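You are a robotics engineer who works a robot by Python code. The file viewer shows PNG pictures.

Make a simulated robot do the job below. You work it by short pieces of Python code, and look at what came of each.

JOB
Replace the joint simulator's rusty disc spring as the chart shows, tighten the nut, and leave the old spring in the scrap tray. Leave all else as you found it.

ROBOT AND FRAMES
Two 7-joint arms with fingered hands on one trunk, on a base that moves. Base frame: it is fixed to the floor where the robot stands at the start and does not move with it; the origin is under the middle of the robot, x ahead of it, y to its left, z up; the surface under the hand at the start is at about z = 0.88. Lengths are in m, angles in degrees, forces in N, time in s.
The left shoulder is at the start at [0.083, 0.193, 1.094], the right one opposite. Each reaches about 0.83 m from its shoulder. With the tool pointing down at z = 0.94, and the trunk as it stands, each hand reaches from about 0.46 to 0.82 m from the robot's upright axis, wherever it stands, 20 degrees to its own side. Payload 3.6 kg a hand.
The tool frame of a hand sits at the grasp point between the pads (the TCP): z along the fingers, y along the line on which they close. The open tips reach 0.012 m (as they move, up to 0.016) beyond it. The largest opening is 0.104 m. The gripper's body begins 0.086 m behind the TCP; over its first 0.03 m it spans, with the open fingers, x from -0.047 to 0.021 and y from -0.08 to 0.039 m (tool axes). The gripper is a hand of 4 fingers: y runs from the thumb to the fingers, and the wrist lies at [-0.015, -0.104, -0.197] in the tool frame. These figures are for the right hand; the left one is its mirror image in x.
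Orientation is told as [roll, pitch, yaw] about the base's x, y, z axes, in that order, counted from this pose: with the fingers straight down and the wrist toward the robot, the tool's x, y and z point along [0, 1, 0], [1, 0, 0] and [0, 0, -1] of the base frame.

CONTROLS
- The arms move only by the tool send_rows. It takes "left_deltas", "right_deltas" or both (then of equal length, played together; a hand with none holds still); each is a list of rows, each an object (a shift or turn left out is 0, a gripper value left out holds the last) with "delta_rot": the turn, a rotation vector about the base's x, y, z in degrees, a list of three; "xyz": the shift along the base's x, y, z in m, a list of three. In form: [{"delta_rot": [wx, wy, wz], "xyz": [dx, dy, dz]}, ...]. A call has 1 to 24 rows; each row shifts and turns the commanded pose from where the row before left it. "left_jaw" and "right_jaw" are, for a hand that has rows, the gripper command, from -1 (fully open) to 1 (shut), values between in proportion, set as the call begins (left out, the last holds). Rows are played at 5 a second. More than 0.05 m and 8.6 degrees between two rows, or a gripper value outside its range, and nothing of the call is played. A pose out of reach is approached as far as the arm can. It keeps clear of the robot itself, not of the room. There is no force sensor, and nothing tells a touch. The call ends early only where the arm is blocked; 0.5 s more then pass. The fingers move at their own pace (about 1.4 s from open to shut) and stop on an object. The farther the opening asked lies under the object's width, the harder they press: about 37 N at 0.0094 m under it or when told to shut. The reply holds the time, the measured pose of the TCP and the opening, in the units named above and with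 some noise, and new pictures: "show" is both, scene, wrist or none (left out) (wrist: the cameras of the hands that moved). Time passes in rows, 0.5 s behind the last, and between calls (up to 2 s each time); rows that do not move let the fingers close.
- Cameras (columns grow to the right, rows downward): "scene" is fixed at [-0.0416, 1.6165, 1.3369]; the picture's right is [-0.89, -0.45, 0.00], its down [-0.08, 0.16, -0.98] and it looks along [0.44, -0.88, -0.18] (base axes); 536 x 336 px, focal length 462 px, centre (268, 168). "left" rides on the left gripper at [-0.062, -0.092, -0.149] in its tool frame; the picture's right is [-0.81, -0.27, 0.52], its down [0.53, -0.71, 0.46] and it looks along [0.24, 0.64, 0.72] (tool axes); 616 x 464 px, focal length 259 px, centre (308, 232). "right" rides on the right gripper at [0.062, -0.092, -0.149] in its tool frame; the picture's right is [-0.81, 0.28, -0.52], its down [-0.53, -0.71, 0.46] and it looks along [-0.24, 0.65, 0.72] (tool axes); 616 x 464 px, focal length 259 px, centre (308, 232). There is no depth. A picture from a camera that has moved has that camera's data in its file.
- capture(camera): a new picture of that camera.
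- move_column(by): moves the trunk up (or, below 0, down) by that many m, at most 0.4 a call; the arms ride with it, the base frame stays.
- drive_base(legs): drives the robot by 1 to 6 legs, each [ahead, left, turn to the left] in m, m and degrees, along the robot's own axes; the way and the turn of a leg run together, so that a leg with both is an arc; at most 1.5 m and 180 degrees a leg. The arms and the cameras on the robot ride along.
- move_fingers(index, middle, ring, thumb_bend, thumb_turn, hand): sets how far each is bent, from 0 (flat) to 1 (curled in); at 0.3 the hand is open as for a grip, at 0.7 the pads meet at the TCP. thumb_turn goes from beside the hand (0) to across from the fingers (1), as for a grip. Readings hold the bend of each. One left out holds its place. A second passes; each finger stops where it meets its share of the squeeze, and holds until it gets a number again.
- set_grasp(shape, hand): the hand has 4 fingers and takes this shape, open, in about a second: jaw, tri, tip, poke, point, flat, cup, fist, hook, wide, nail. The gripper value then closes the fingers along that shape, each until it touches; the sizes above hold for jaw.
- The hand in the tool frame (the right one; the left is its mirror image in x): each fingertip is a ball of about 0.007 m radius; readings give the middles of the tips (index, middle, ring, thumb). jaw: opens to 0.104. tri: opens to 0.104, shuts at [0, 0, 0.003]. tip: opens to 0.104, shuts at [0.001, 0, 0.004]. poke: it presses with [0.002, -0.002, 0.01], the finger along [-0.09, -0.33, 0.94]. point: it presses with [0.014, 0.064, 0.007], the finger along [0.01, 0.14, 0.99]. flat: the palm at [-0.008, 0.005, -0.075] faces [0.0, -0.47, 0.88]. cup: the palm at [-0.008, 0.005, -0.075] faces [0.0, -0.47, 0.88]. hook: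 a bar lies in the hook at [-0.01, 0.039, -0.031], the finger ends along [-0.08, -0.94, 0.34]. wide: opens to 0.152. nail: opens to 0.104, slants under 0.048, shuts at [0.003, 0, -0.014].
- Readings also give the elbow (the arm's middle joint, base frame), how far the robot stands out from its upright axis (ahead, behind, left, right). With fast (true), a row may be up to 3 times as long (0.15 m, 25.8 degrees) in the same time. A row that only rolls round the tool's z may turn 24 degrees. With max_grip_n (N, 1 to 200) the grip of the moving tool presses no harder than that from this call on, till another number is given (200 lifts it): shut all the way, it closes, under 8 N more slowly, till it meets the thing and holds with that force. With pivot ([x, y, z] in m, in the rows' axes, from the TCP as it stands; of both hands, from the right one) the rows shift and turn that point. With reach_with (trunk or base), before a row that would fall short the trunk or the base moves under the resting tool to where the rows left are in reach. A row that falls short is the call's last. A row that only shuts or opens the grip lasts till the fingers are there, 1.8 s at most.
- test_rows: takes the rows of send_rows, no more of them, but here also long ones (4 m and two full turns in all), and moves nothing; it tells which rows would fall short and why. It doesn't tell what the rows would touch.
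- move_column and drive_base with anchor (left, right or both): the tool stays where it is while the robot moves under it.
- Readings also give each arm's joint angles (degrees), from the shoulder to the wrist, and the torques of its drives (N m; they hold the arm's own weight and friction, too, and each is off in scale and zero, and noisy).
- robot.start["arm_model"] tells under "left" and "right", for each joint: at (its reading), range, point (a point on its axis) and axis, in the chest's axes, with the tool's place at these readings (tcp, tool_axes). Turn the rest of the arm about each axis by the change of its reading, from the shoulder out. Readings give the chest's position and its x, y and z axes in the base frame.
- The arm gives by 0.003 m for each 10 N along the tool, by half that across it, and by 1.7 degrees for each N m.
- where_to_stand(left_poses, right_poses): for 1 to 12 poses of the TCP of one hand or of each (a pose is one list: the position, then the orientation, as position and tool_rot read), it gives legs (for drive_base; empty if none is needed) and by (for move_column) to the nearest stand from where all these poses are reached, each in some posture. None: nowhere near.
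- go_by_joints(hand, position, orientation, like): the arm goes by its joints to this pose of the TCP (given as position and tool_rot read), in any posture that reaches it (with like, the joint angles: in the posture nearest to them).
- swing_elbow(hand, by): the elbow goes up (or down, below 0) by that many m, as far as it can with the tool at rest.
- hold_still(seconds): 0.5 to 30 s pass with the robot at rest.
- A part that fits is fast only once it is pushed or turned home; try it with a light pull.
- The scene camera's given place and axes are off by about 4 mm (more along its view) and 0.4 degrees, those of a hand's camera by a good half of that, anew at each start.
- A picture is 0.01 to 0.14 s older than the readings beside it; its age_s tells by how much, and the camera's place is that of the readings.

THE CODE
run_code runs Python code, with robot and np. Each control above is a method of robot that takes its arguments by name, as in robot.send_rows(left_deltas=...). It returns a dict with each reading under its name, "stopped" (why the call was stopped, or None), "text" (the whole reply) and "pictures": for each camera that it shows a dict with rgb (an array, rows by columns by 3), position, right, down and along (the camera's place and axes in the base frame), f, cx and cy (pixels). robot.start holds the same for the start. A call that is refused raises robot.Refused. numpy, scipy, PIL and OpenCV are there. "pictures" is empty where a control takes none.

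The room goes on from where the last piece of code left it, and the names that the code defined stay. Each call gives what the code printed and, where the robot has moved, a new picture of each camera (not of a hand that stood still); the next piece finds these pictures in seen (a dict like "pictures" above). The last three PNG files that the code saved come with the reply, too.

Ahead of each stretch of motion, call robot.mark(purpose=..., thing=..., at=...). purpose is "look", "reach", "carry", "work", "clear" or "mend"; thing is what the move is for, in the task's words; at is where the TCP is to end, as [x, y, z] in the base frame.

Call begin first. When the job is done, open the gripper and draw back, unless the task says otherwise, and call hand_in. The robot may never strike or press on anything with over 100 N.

Request:
begin()

```text
The code runs in /workdir/runs/start0.
clock: 0.0
left_position: [0.307, 0.4017, 1.1515]
left_tool_rot: [0.0, 0.0, 0.0]
left_width: 0.1037
left_shape: jaw
left_bend: [0.3, 0.3, 0.3, 0.3, 0.97]
left_fingertips: [[-0.006, 0.0587, 0.0022], [0.0111, 0.0585, 0.0039], [0.0278, 0.0611, -0.0002], [-0.0006, -0.0591, 0.0021]]
left_joint angles: [90.4, 125.9, -20.1, 117.9, 121.8, -78.6, 11.9]
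left_joint torques: [-0.35, 6.44, 4.99, -3.42, -0.13, 0.69, 0.06]
left_elbow: [-0.0497, 0.4455, 1.2108]
right_position: [0.4162, 0.051, 1.1558]
right_tool_rot: [0.0, 0.1, 0.0]
right_width: 0.1038
right_shape: jaw
right_bend: [0.3, 0.3, 0.3, 0.3, 0.97]
right_fingertips: [[0.0062, 0.0573, 0.0027], [-0.0112, 0.0588, 0.0039], [-0.0286, 0.059, 0.0003], [0.0003, -0.0586, 0.0025]]
right_joint angles: [150.7, 12.1, -67.2, 104.4, -94.1, 112.3, -90.4]
right_joint torques: [12.33, 1.38, 6.58, -2.26, -0.52, -0.09, 0.02]
right_elbow: [0.3535, -0.2328, 1.2476]
trunk travel left (down, up): [-0.325, 0.211]
robot x, y, heading: [0.0003, -0.0008, 0.3]
stands out: [0.493, 0.279, 0.522, 0.293]
chest position: [0.065, 0.0008, 1.1051]
chest axes: [[0.8388, 0.0, -0.5444], [0.0, 1.0, 0.0], [0.5444, 0.0, 0.8388]]
at 0 s; pictures: scene, right, left
```

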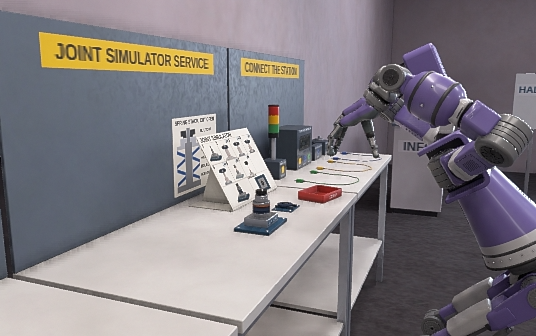

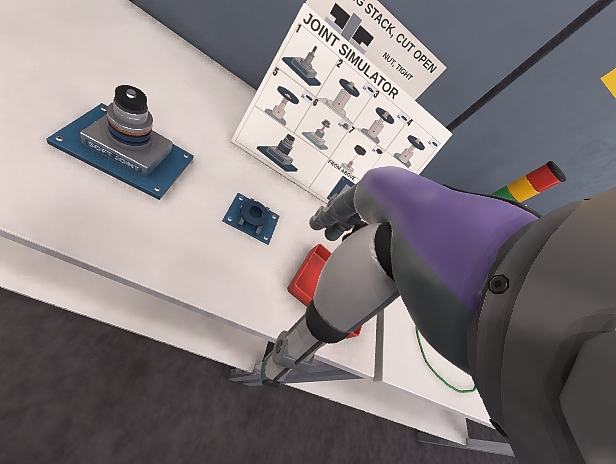

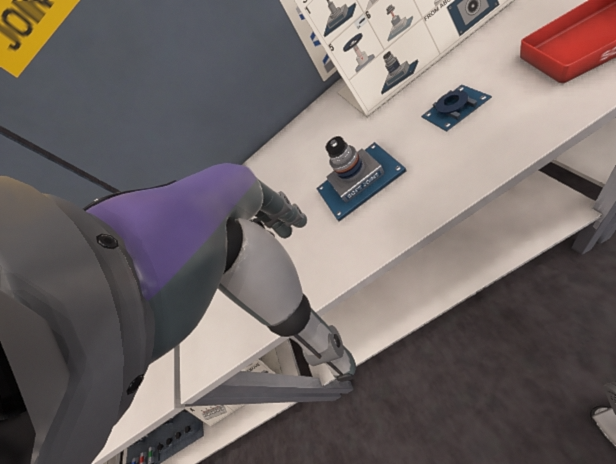

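```python
from PIL import Image
import cv2, json
S=robot.start
print(S.keys())
P=S['pictures']
for k,v in P.items():
    print(k,{a:(b if a!='rgb' else b.shape) for a,b in v.items()})
def crop(p,x0,y0,x1,y1,s,name):
    im=Image.fromarray(p['rgb'][y0:y1,x0:x1]).resize(((x1-x0)*s,(y1-y0)*s),Image.BICUBIC); im.save(name)
crop(P['scene'],160,95,360,245,6,'a.png')
crop(P['right'],220,0,470,220,5,'b.png')
crop(P['right'],30,60,300,260,5,'c.png')
print(S['arm_model'])
```

```text
dict_keys(['stopped', 'text', 'clock', 'left_position', 'left_tool_rot', 'left_width', 'left_shape', 'left_bend', 'left_fingertips', 'left_joint angles', 'left_joint torques', 'left_elbow', 'right_position', 'right_tool_rot', 'right_width', 'right_shape', 'right_bend', 'right_fingertips', 'right_joint angles', 'right_joint torques', 'right_elbow', 'trunk travel left (down, up)', 'robot x, y, heading', 'stands out', 'chest position', 'chest axes', 'pictures', 'arm_model'])
scene {'position': array([-0.0416,  1.6165,  1.3369]), 'right': array([-0.893, -0.45 ,  0.   ]), 'down': array([-0.0807,  0.1601, -0.9838]), 'along': array([ 0.4427, -0.8786, -0.1793]), 'f': 461.6, 'cx': 268.0, 'cy': 168.0, 'age_s': 0.091, 'rgb': (336, 536, 3)}
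right {'position': array([0.3238, 0.1122, 1.3049]), 'right': array([ 0.2754, -0.81  ,  0.5177]), 'down': array([-0.7125, -0.5335, -0.4557]), 'along': array([ 0.6454, -0.2434, -0.7241]), 'f': 258.7, 'cx': 308.0, 'cy': 232.0, 'age_s': 0.027, 'rgb': (464, 616, 3)}
left {'position': array([0.215 , 0.3405, 1.3021]), 'right': array([-0.2753, -0.8109, -0.5164]), 'down': array([-0.7131,  0.5325, -0.456 ]), 'along': array([ 0.6448,  0.2427, -0.7249]), 'f': 258.7, 'cx': 308.0, 'cy': 232.0, 'age_s': 0.035, 'rgb': (464, 616, 3)}
{'left': {'at': [90.44, 125.9, -20.05, 117.93, 121.82, -78.61, 11.88], 'range': [[-66.0, 170.0], [-23.0, 147.0], [-147.0, 147.0], [2.0, 144.0], [-164.0, 164.0], [-115.0, 115.0], [-172.0, 172.0]], 'point': [[0.02, 0.1246, 0.0], [0.02, 0.1926, 0.0], [-0.0349, 0.2684, -0.0004], [-0.1551, 0.4512, 0.0261], [-0.1191, 0.4562, 0.1157], [-0.0185, 0.4167, 0.279], [0.0332, 0.4167, 0.2601]], 'axis': [[0.0, -1.0, 0.0], [-0.0076, 0.0, 1.0], [0.5864, -0.81, 0.0045], [0.7635, 0.5509, -0.3371], [-0.5138, 0.2018, -0.8339], [-0.0701, -0.9786, -0.1936], [-0.9397, -0.0004, 0.3421]], 'slides': [False, False, False, False, False, False, False], 'tcp': [0.1765, 0.4018, 0.1704], 'tool_axes': [[-0.0004, 1.0, 0.0002], [0.8387, 0.0002, 0.5446], [0.5446, 0.0003, -0.8387]]}, 'right': {'at': [150.69, 12.13, -67.15, 104.37, -94.09, 112.32, -90.41], 'range': [[-66.0, 170.0], [-23.0, 147.0], [-147.0, 147.0], [2.0, 144.0], [-164.0, 164.0], [-115.0, 115.0], [-172.0, 172.0]], 'point': [[0.02, -0.1246, 0.0], [0.02, -0.1926, 0.0], [0.0648, -0.2123, 0.0798], [0.1622, -0.2319, 0.2764], [0.1413, -0.1461, 0.3157], [0.0717, 0.035, 0.3423], [0.1234, 0.0351, 0.3235]], 'axis': [[0.0, -1.0, 0.0], [0.872, 0.0, -0.4895], [0.4786, -0.2102, 0.8525], [-0.8435, -0.3796, 0.38], [-0.355, 0.9249, 0.1361], [-0.3419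, 0.0071, -0.9397], [0.9397, 0.0003, -0.3419]], 'slides': [False, False, False, False, False, False, False], 'tcp': [0.2668, 0.0501, 0.2338], 'tool_axes': [[-0.0003, 1.0, 0.0001], [0.8386, 0.0002, 0.5448], [0.5448, 0.0002, -0.8386]]}}
at 0 s; pictures: a.png, b.png, c.png
```

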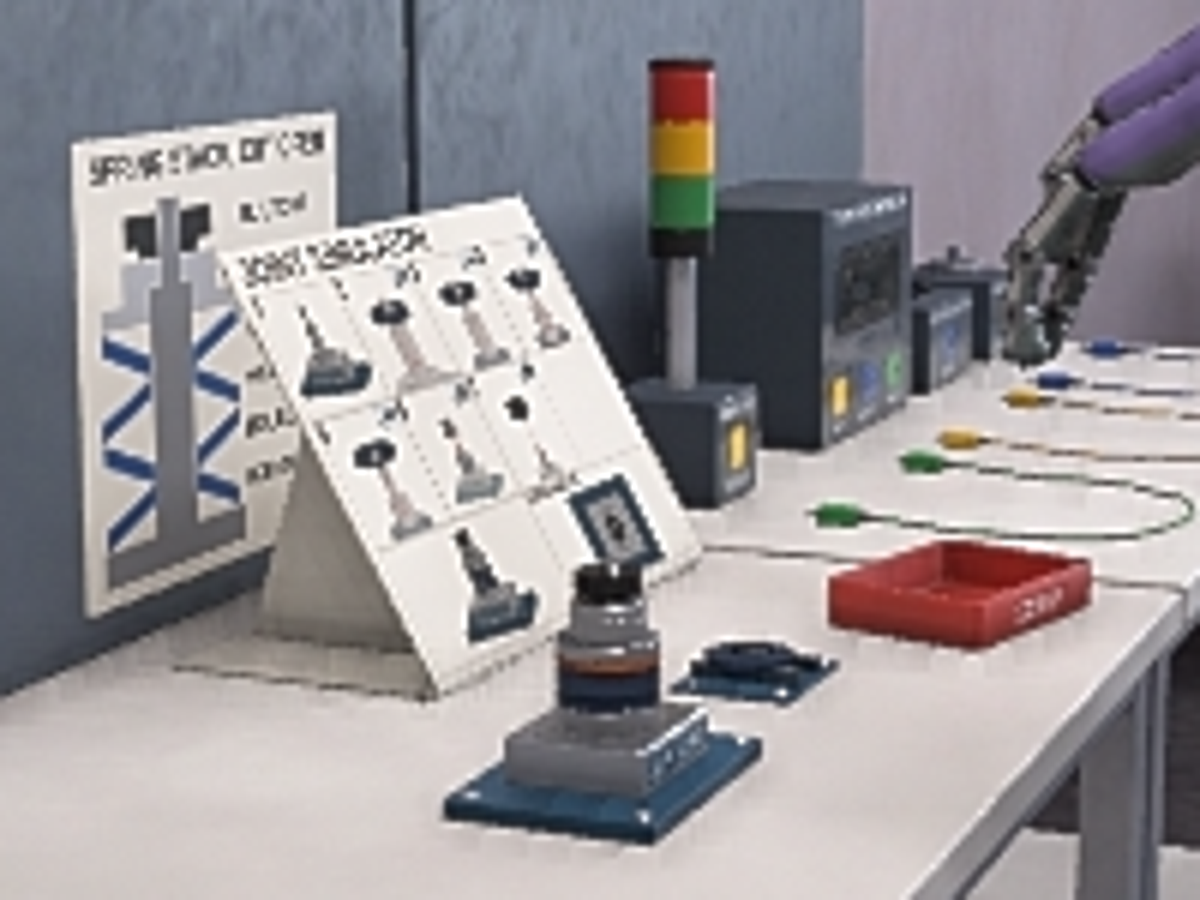

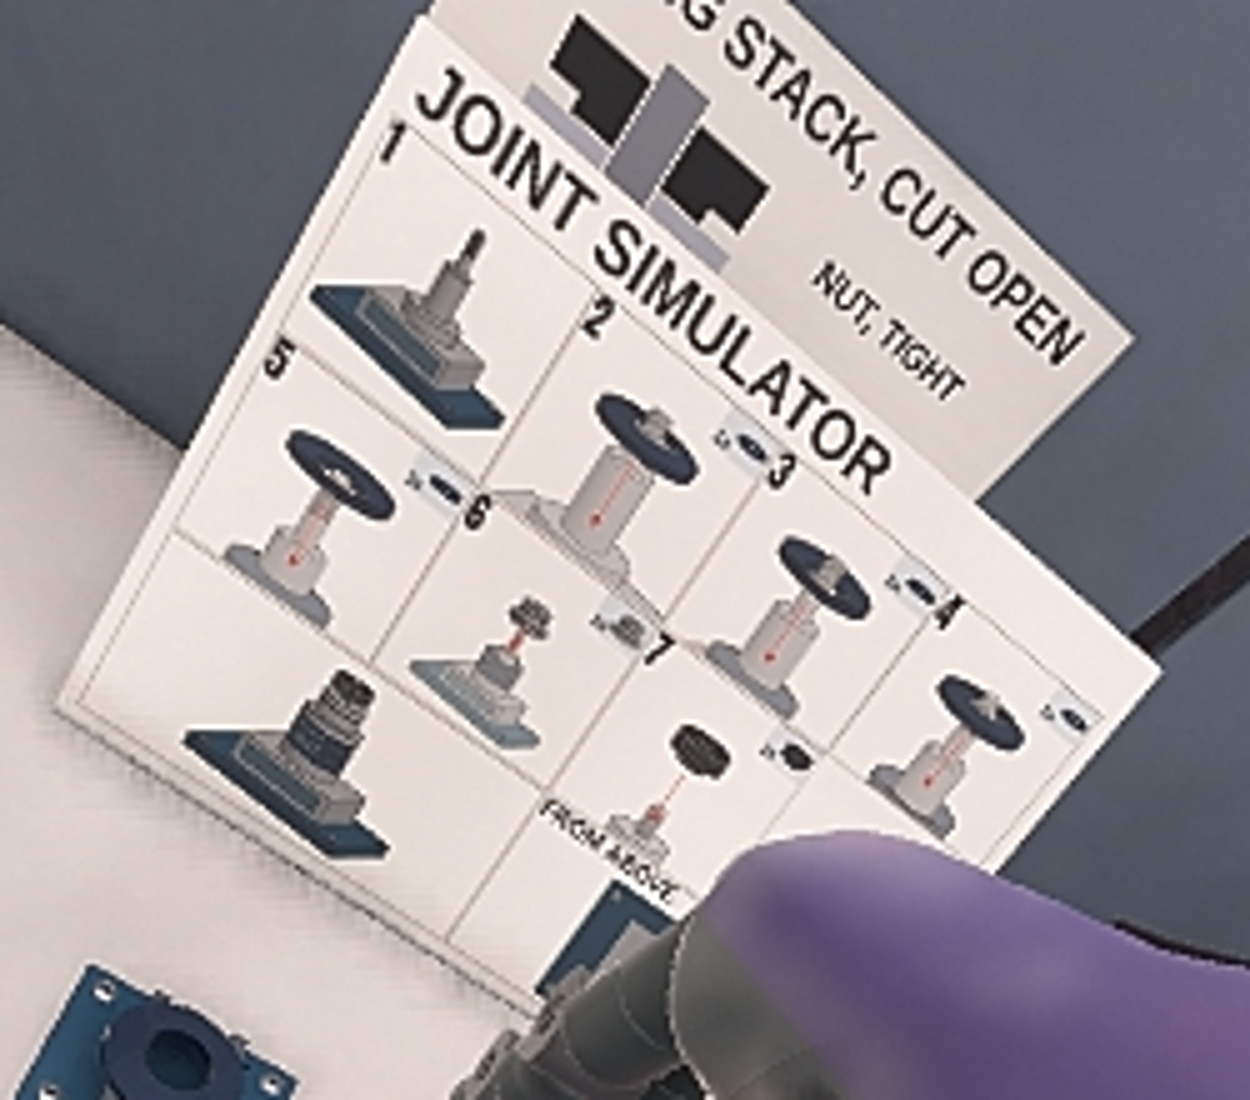

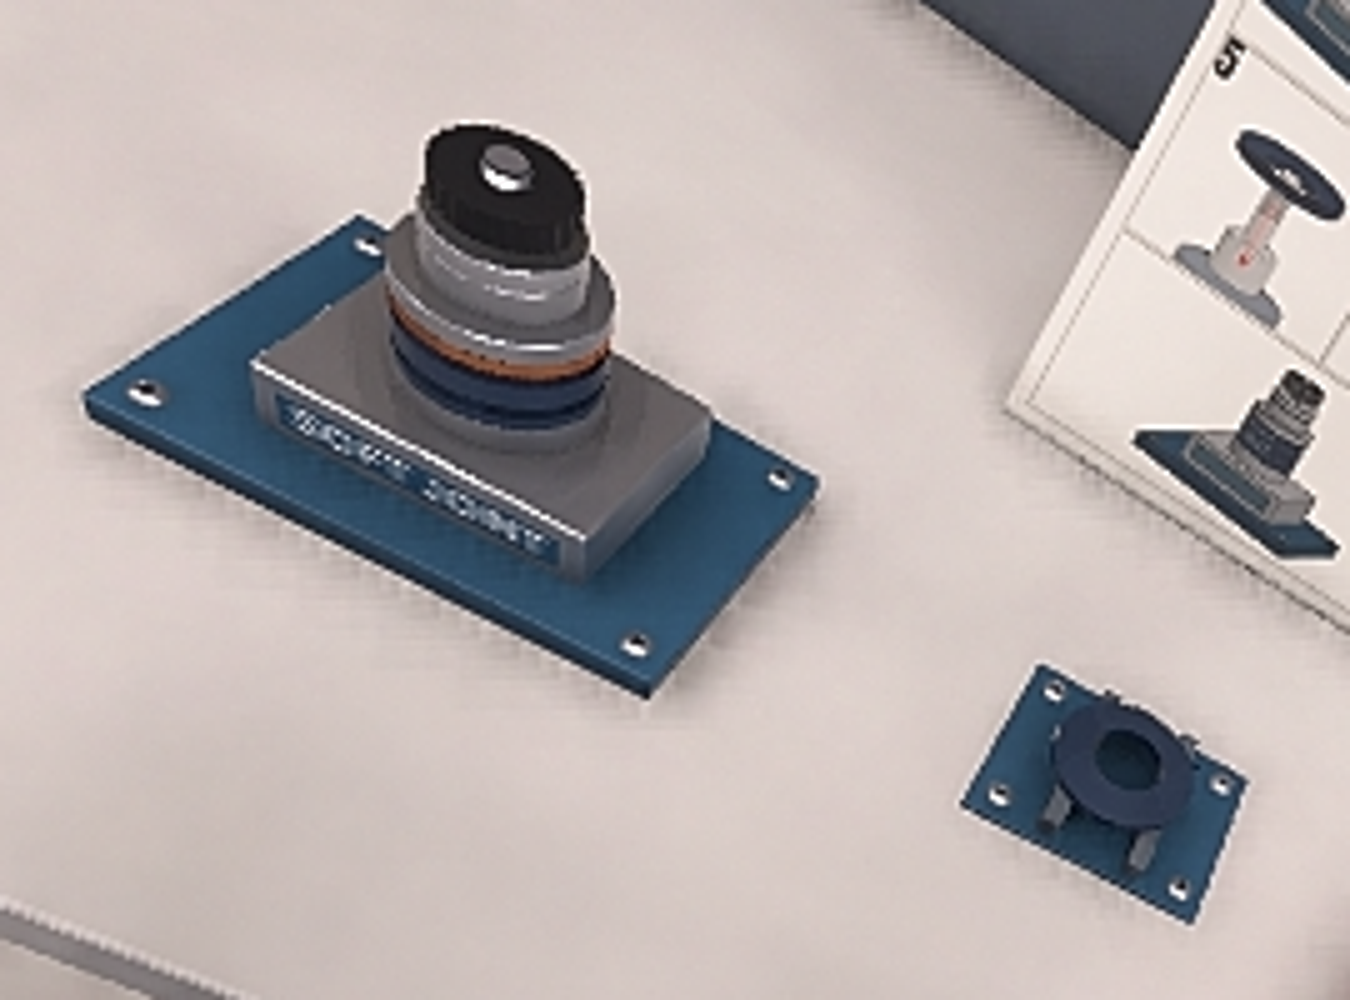

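```python
def avg(cam,n=8):
    ims=[]
    for i in range(n):
        r=robot.capture(camera=cam); p=r['pictures'][cam]; ims.append(p['rgb'].astype(float))
    p=dict(p); p['rgb']=np.clip(np.mean(ims,0),0,255).astype(np.uint8); return p
def crop(p,x0,y0,x1,y1,s,name,gam=1.0):
    a=p['rgb'][y0:y1,x0:x1]
    if gam!=1: a=(255*(a/255.)**gam).astype(np.uint8)
    im=Image.fromarray(a).resize(((x1-x0)*s,(y1-y0)*s),Image.LANCZOS); im.save(name)
A0={c:avg(c) for c in ['scene','left','right']}
crop(A0['scene'],165,108,235,205,12,'a.png')
crop(A0['scene'],228,175,308,240,16,'b.png',0.7)
crop(A0['left'],300,70,500,230,7,'c.png',0.7)
print(robot.capture(camera='scene')['text'])
```

```text
taken
at 0 s; pictures: a.png, b.png, c.png
```

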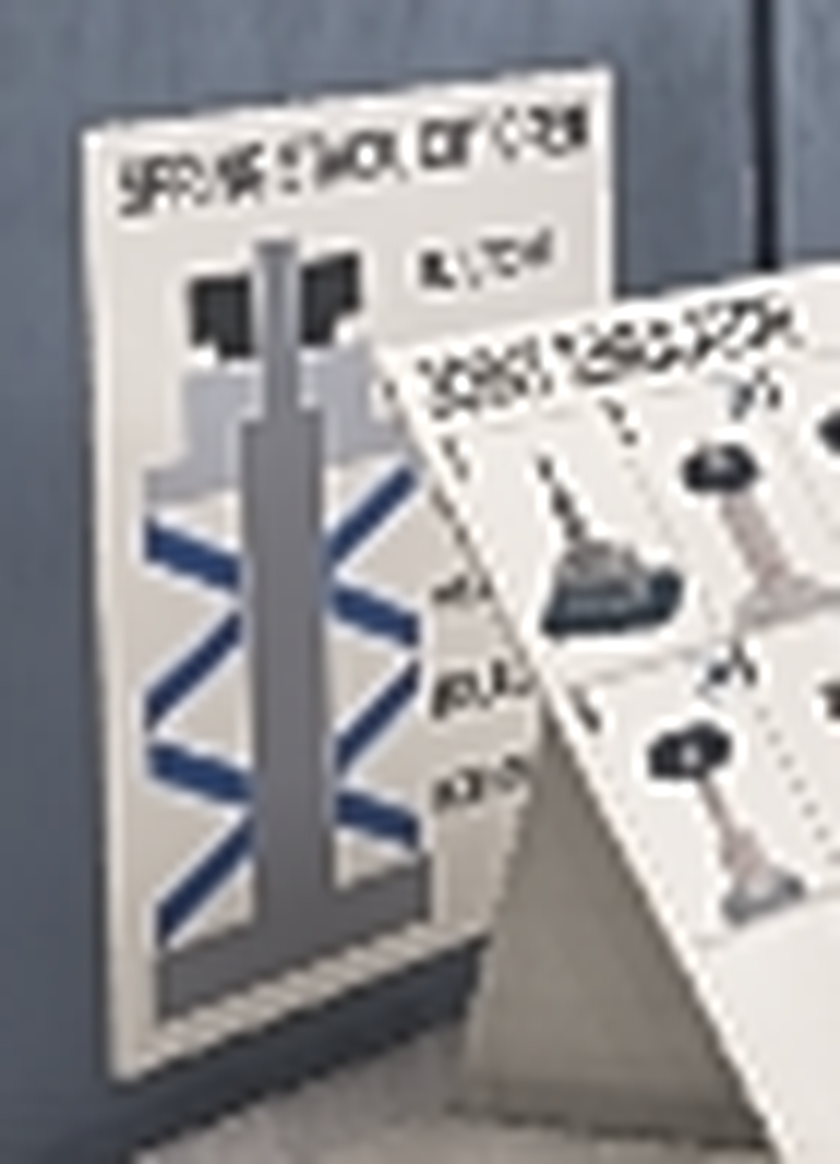

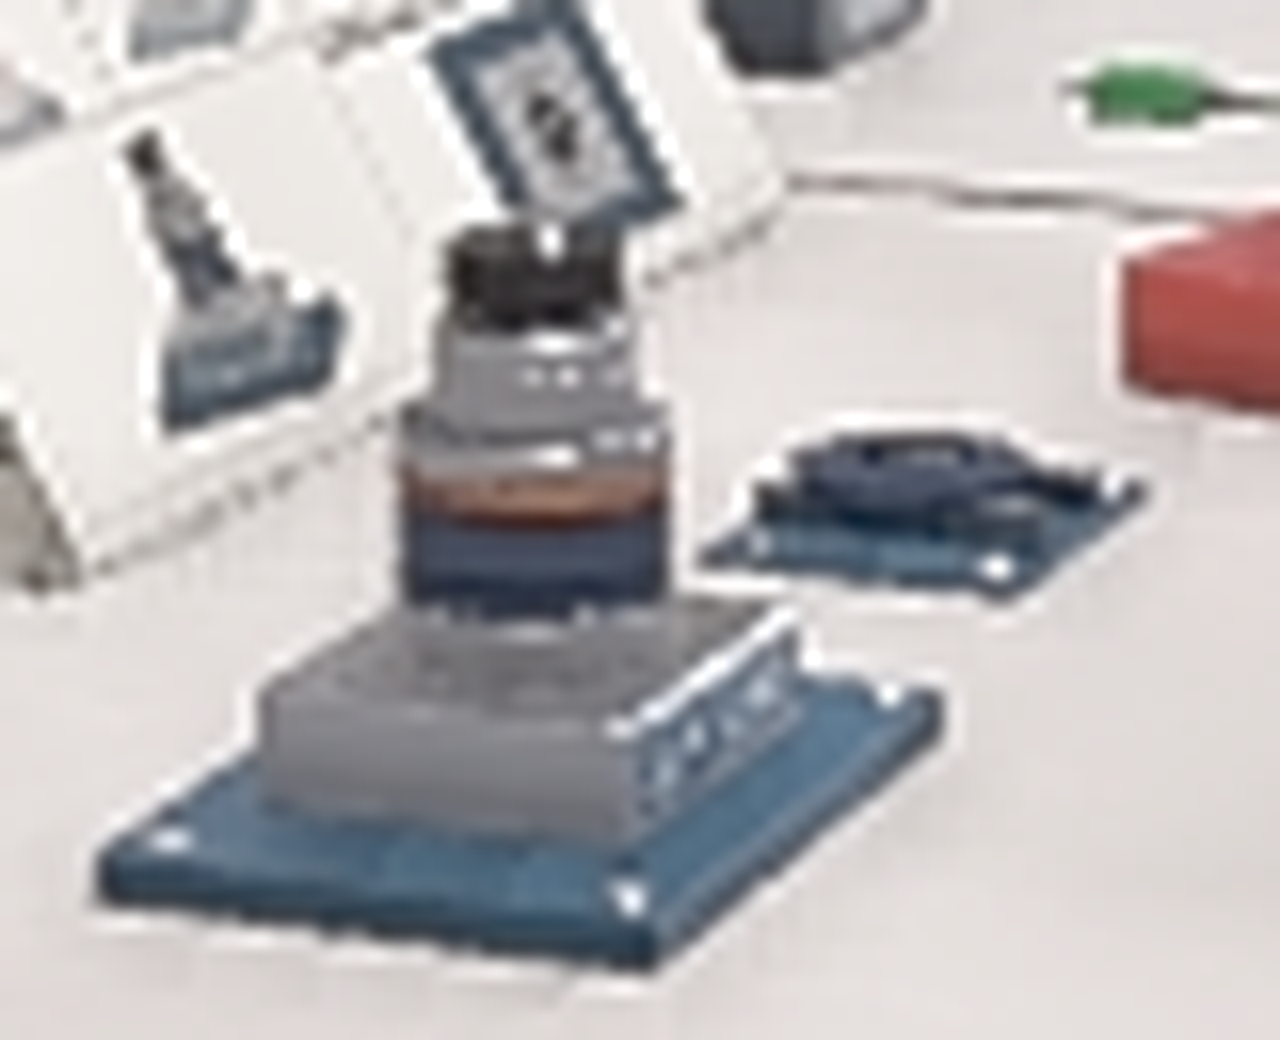

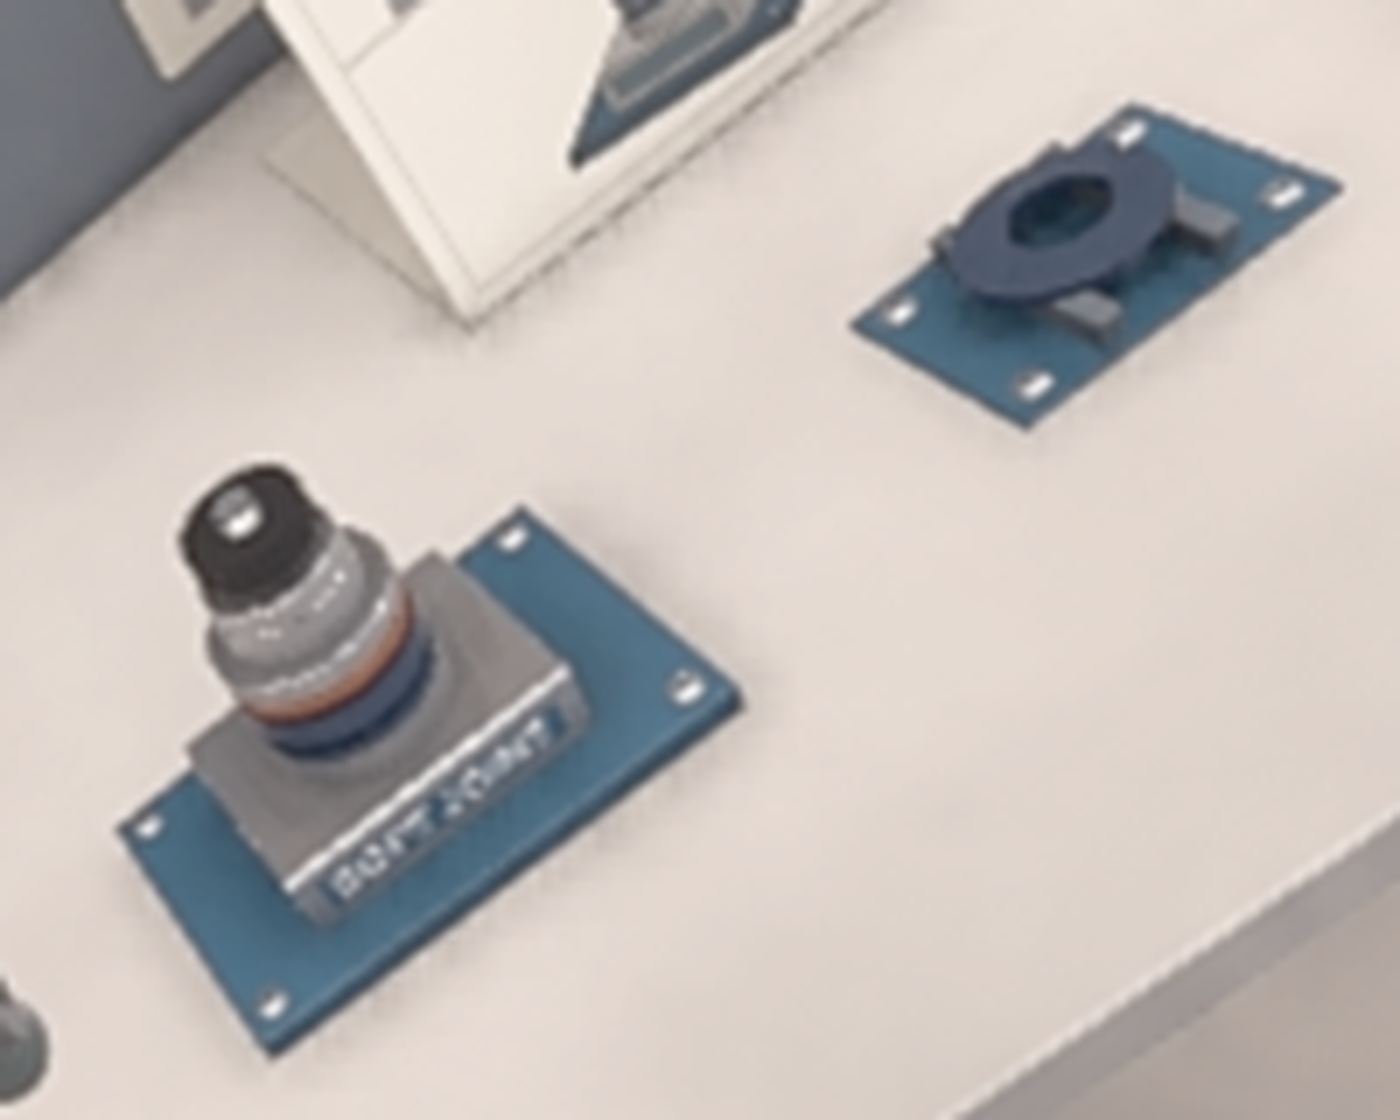

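```python
def ray(p,u,v):
    d=np.array(p['along'])+np.array(p['right'])*(u-p['cx'])/p['f']+np.array(p['down'])*(v-p['cy'])/p['f']
    return np.array(p['position']),d/np.linalg.norm(d)
def proj(p,X):
    d=np.atleast_2d(X)-np.array(p['position']); z=d@np.array(p['along'])
    return np.squeeze(np.stack([p['cx']+p['f']*(d@np.array(p['right']))/z,p['cy']+p['f']*(d@np.array(p['down']))/z],-1))
def tri(obs):
    A=np.zeros((3,3));b=np.zeros(3)
    for p,u,v in obs:
        o,d=ray(p,u,v);M=np.eye(3)-np.outer(d,d);A+=M;b+=M@o
    X=np.linalg.solve(A,b)
    return X,[np.round(proj(p,X)-[u,v],1).tolist() for p,u,v in obs]
def onz(p,u,v,z):
    o,d=ray(p,u,v);return o+d*(z-o[2])/d[2]
R_=lambda x,y:(P['right'],30+x/5,60+y/5)
L_=lambda x,y:(A0['left'],300+x/7,70+y/7)
S_=lambda x,y:(A0['scene'],228+x/16,175+y/16)
np.set_printoptions(precision=4,suppress=True,linewidth=150)
pts={'stud':[R_(505,162),L_(233,503),S_(550,232)],
'plNL':[R_(85,395),L_(272,1045),S_(655,925)],
'plFL':[R_(360,215),L_(118,830),S_(100,865)],
'plFR':[R_(820,482),L_(522,508)],
'plNR':[R_(650,685),L_(742,695),S_(940,695)],
'blkNL':[R_(252,362),L_(288,885),S_(630,728)],
'blkNR':[R_(585,537),L_(570,668),S_(800,610)],
'blkFR':[R_(712,410),L_(437,550)],
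'stFL':[R_(1040,665),L_(850,323),S_(700,555)],
'stFR':[R_(1247,780),L_(1133,103)],
'stNR':[R_(1195,920),L_(1342,185),S_(1148,487)],
'stNL':[R_(962,803),L_(1028,427),S_(1010,595)],
'hole':[R_(1128,758),L_(1060,208),S_(920,448)],
'chartBL':[R_(1008,408),L_(472,322),S_(75,580)],
}
for k,o in pts.items():
    print(k,*tri(o),tri(o[:2])[0])
crop(A0['right'],215,180,295,255,16,'a.png',0.6)
crop(A0['right'],95,78,170,160,14,'b.png',0.6)
crop(A0['scene'],272,195,304,216,32,'c.png',0.6)
```

```text
stud [0.6288 0.3293 1.004 ] [[-0.0, -0.5], [1.2, 1.2], [-0.4, -0.6]] [0.6293 0.3294 1.0051]
plNL [0.5645 0.4061 0.8887] [[0.9, -0.1], [-0.2, 0.4], [0.2, -0.0]] [0.5622 0.4047 0.8916]
plFL [0.6821 0.4182 0.8882] [[0.1, -0.0], [0.4, 0.5], [-0.2, -0.3]] [0.6819 0.418  0.8894]
plFR [0.7006 0.251  0.8858] [[0.2, -0.8], [0.6, 0.4]] [0.7006 0.251  0.8858]
plNR [0.5798 0.2406 0.8874] [[-0.0, -1.0], [0.5, -0.1], [0.2, 0.2]] [0.5807 0.2407 0.8854]
blkNL [0.5871 0.3743 0.9165] [[-0.1, -0.9], [0.8, 0.5], [-0.2, -0.1]] [0.5878 0.3746 0.9162]
blkNR [0.5971 0.2769 0.9151] [[0.3, -0.3], [0.5, 0.9], [-0.2, -0.3]] [0.5962 0.2767 0.9173]
blkFR [0.6746 0.284  0.9145] [[0.1, -0.6], [0.4, 0.3]] [0.6746 0.284  0.9145]
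stFL [0.6861 0.1428 0.882 ] [[0.1, -0.7], [0.9, 0.6], [-0.1, -0.1]] [0.6867 0.1428 0.882 ]
stFR [0.6967 0.0446 0.8808] [[0.1, -0.7], [0.6, 0.4]] [0.6967 0.0446 0.8808]
stNR [0.619  0.0377 0.881 ] [[-0.1, -0.7], [1.1, 0.4], [-0.2, -0.1]] [0.6203 0.0374 0.88  ]
stNL [0.6103 0.1358 0.8799] [[0.5, -0.8], [0.4, 0.6], [0.1, -0.0]] [0.6086 0.1361 0.8818]
hole [0.654  0.0935 0.9004] [[0.0, -0.3], [0.9, 0.8], [-0.3, -0.3]] [0.6541 0.0938 0.9015]
chartBL [0.8064 0.2204 0.8804] [[0.2, -0.5], [0.5, 0.6], [-0.1, -0.2]] [0.8054 0.2204 0.8817]
at 0 s; pictures: a.png, b.png, c.png
```

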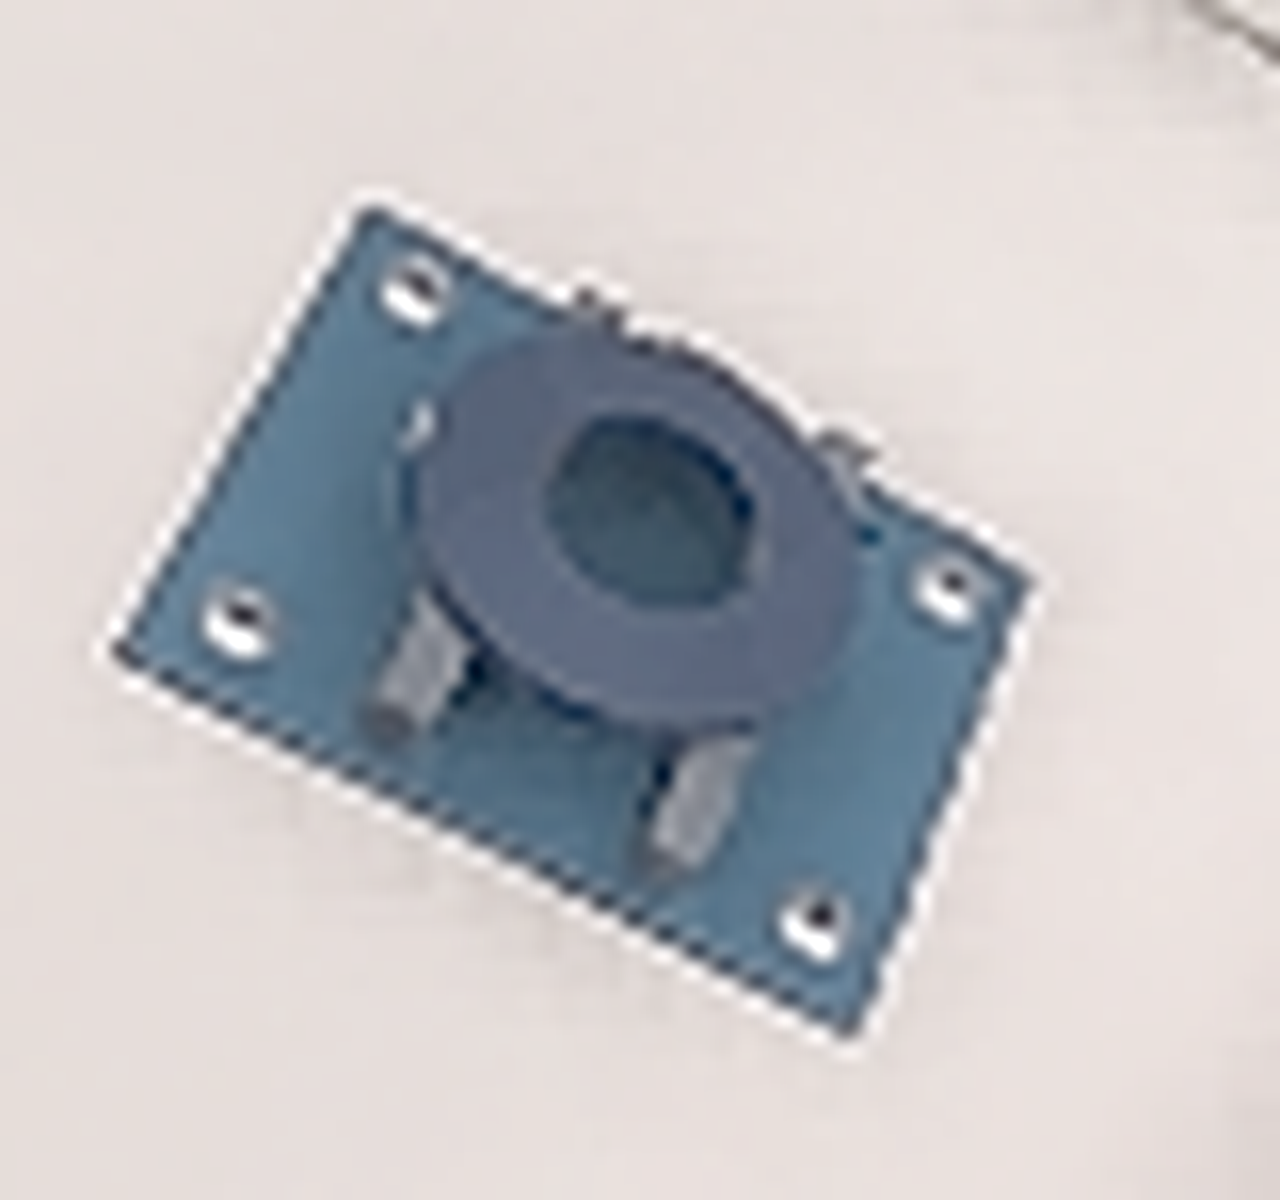

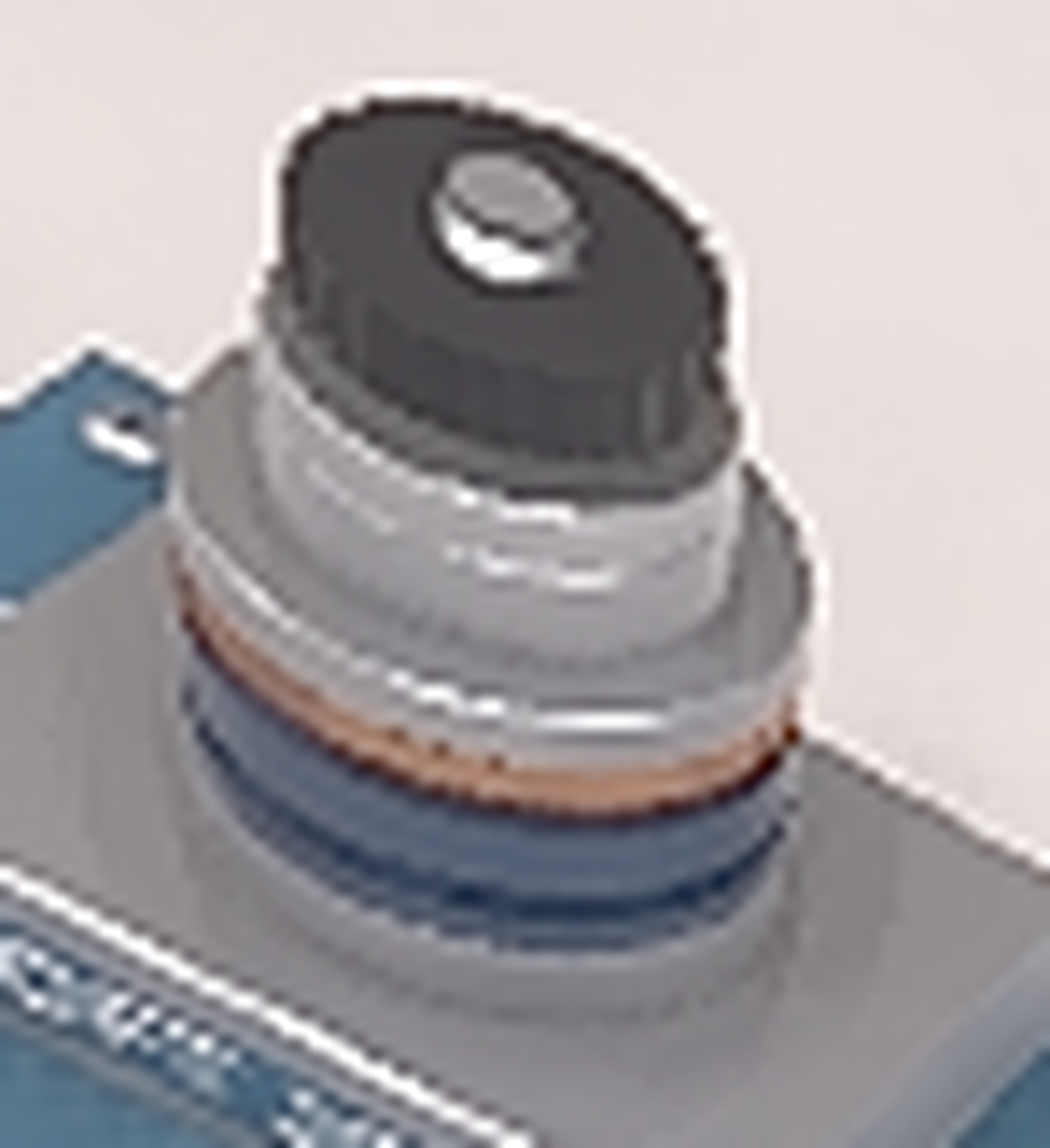

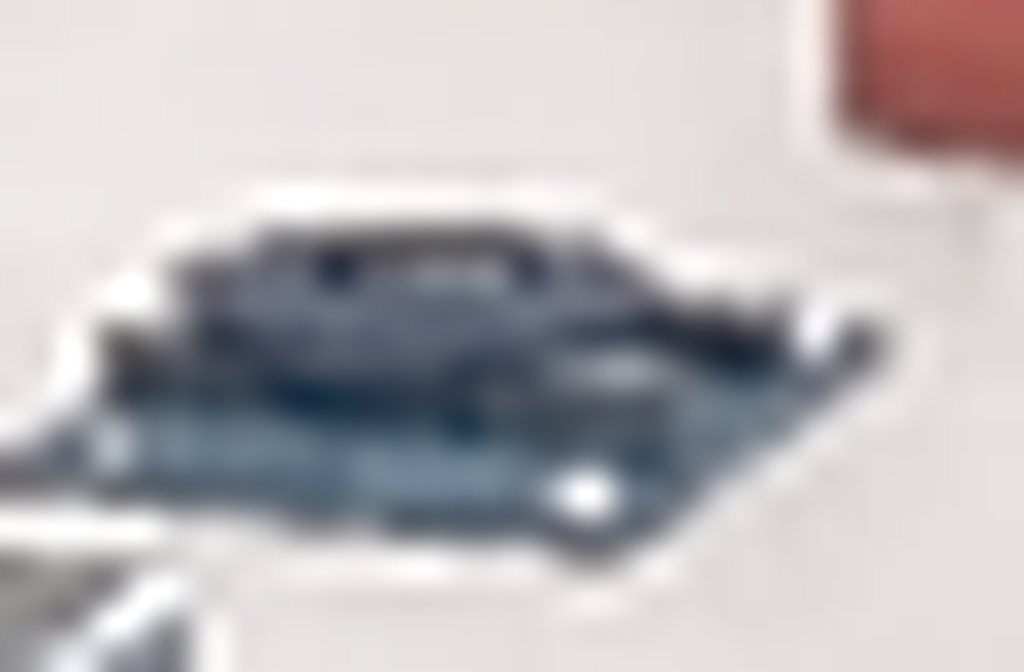

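```python
from PIL import ImageDraw
def circ(c,r,n=72,ax=None):
    t=np.linspace(0,2*np.pi,n+1)
    if ax is None: e1,e2=np.array([1,0,0.]),np.array([0,1.,0])
    else:
        ax=np.array(ax)/np.linalg.norm(ax); e1=np.cross(ax,[0.3,0.5,0.81]); e1/=np.linalg.norm(e1); e2=np.cross(ax,e1)
    return np.array(c)+r*(np.outer(np.cos(t),e1)+np.outer(np.sin(t),e2))
def over(p,box,s,curves,name=None,gam=0.7,pts=[]):
    x0,y0,x1,y1=box
    a=(255*(p['rgb'][y0:y1,x0:x1]/255.)**gam).astype(np.uint8)
    im=Image.fromarray(a).resize(((x1-x0)*s,(y1-y0)*s),Image.BICUBIC); d=ImageDraw.Draw(im)
    cols=['red','lime','yellow','cyan','magenta','orange','white','blue']
    for i,c in enumerate(curves):
        uv=(proj(p,c)-[x0,y0])*s
        d.line([tuple(q) for q in uv],fill=cols[i%8],width=1)
    for i,X in enumerate(pts):
        u,v=(proj(p,X)-[x0,y0])*s
        d.line([(u-6,v),(u+6,v)],fill=cols[i%8]);d.line([(u,v-6),(u,v+6)],fill=cols[i%8])
    if name: im.save(name)
    return im
from scipy.optimize import least_squares
def fitc(p,uv,x0,fix):
    # fit horizontal circle (cx,cy,z,r) to pixels; fix: dict idx->val
    free=[i for i in range(4) if i not in fix]
    def full(x):
        q=np.array(x0,float); q[free]=x
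        for k,v in fix.items(): q[k]=v
        return q
    def res(x):
        q=full(x); return [np.linalg.norm(onz(p,u,v,q[2])[:2]-q[:2])-q[3] for u,v in uv]
    s=least_squares(res,np.array(x0,float)[free],x_scale=0.01); return full(s.x),np.round(s.fun*1000,1)
B=lambda l:[(95+x/14,78+y/14) for x,y in l]
p=A0['right']
print('stud',fitc(p,B([(447,185),(480,150),(540,165),(575,215),(545,240),(480,225)]),[.63,.33,1.004,.006],{2:1.004}))
c=fitc(p,B([(447,185),(480,150),(540,165),(575,215),(545,240),(480,225)]),[.63,.33,1.004,.006],{2:1.004})[0]
fx={0:c[0],1:c[1]}
for nm,l,z,r in [('nut top',[(280,190),(310,120),(400,95),(500,108),(620,160),(705,245),(728,310),(680,370),(560,375),(430,335),(330,270)],1.0,.021),
 ('nut bot',[(300,310),(400,400),(500,445),(600,462),(680,450)],.99,.021),
 ('col top',[(262,310),(330,400),(420,462),(560,505),(680,495),(738,440)],.98,.022),
 ('col low',[(270,480),(350,570),(470,640),(600,665),(700,635)],.965,.022),
 ('flange top',[(170,450),(200,380),(220,550),(350,655),(500,710),(640,718),(770,675),(815,590),(780,495)],.96,.03),
 ('flange bot',[(175,545),(280,665),(420,740),(580,775),(720,755),(795,700)],.955,.03),
 ('rust bot',[(185,610),(290,720),(440,795),(600,820),(730,795),(795,740)],.95,.03),
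 ('blue bot',[(195,710),(300,820),(440,885),(600,905),(730,875)],.94,.03),
 ('blue4 bot',[(240,810),(350,895),(480,940),(600,948),(720,915)],.93,.03),
 ('ped bot',[(280,930),(420,1000),(560,1025),(700,1000)],.916,.03)]:
    print(nm,*fitc(p,B(l),[.63,.33,z,r],fx))
Aa=lambda l:[(215+x/16,180+y/16) for x,y in l]
print('hole',*fitc(p,Aa([(545,490),(570,430),(630,410),(710,440),(760,510),(745,585),(670,610),(590,580)]),[.65,.09,.9,.014],{2:0.9005}))
for z in [.89,.893,.896]:
  print('rim',*fitc(p,Aa([(412,490),(440,390),(530,335),(690,350),(800,430),(865,570),(830,670),(700,720),(560,690),(450,590)]),[.65,.09,.9,.03],{2:z}))
crop(A0['left'],500,0,616,110,8,'a.png');crop(A0['right'],275,230,375,350,8,'b.png');crop(A0['scene'],290,110,390,210,10,'c.png')
```

```text
stud (array([0.6293, 0.3289, 1.004 , 0.0058]), array([-0.4,  0.1,  0.2, -0.4,  0.2,  0.3]))
nut top [0.6293 0.3289 0.9991 0.0187] [ 0.   0.2  0.3  0.1 -0.2 -0.7  0.2  0.8 -0.  -0.5 -0.2]
nut bot [0.6293 0.3289 0.9888 0.0186] [-0.5 -0.9 -0.2  0.5  1.1]
col top [0.6293 0.3289 0.9849 0.0206] [-0.2 -1.  -0.3  0.4  0.7  0.3]
col low [0.6293 0.3289 0.9636 0.0205] [-0.2 -1.7 -0.3  1.   1.2]
flange top [0.6293 0.3289 0.9633 0.0286] [-0.2 -0.7 -0.7 -0.2  0.2  0.1  0.4  0.6  0.4]
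flange bot [0.6293 0.3289 0.9563 0.0292] [-0.3 -0.6 -0.2  0.4  0.4  0.4]
rust bot [0.6293 0.3289 0.9496 0.0294] [-0.4 -0.6 -0.   0.3  0.5  0.4]
blue bot [0.6293 0.3289 0.9353 0.0287] [-0.2 -0.3 -0.1 -0.   0.5]
blue4 bot [0.6293 0.3289 0.9271 0.0277] [-0.3 -0.  -0.  -0.   0.3]
ped bot [0.6293 0.3289 0.9167 0.0294] [-0.3 -0.1  0.2  0.2]
hole [0.653  0.0923 0.9005 0.0143] [-0.3 -0.1  0.1  0.1 -0.  -0.1 -0.1  0.4]
rim [0.659  0.0922 0.89   0.0294] [ 0.6  0.2 -0.5 -0.3 -0.1  0.8  0.3 -1.  -0.1  0.2]
rim [0.6565 0.0924 0.893  0.0291] [ 0.6  0.2 -0.5 -0.3 -0.1  0.8  0.3 -1.  -0.1  0.2]
rim [0.6541 0.0925 0.896  0.0289] [ 0.6  0.2 -0.5 -0.3 -0.1  0.8  0.3 -1.  -0.1  0.2]
at 0 s; pictures: a.png, b.png, c.png
```

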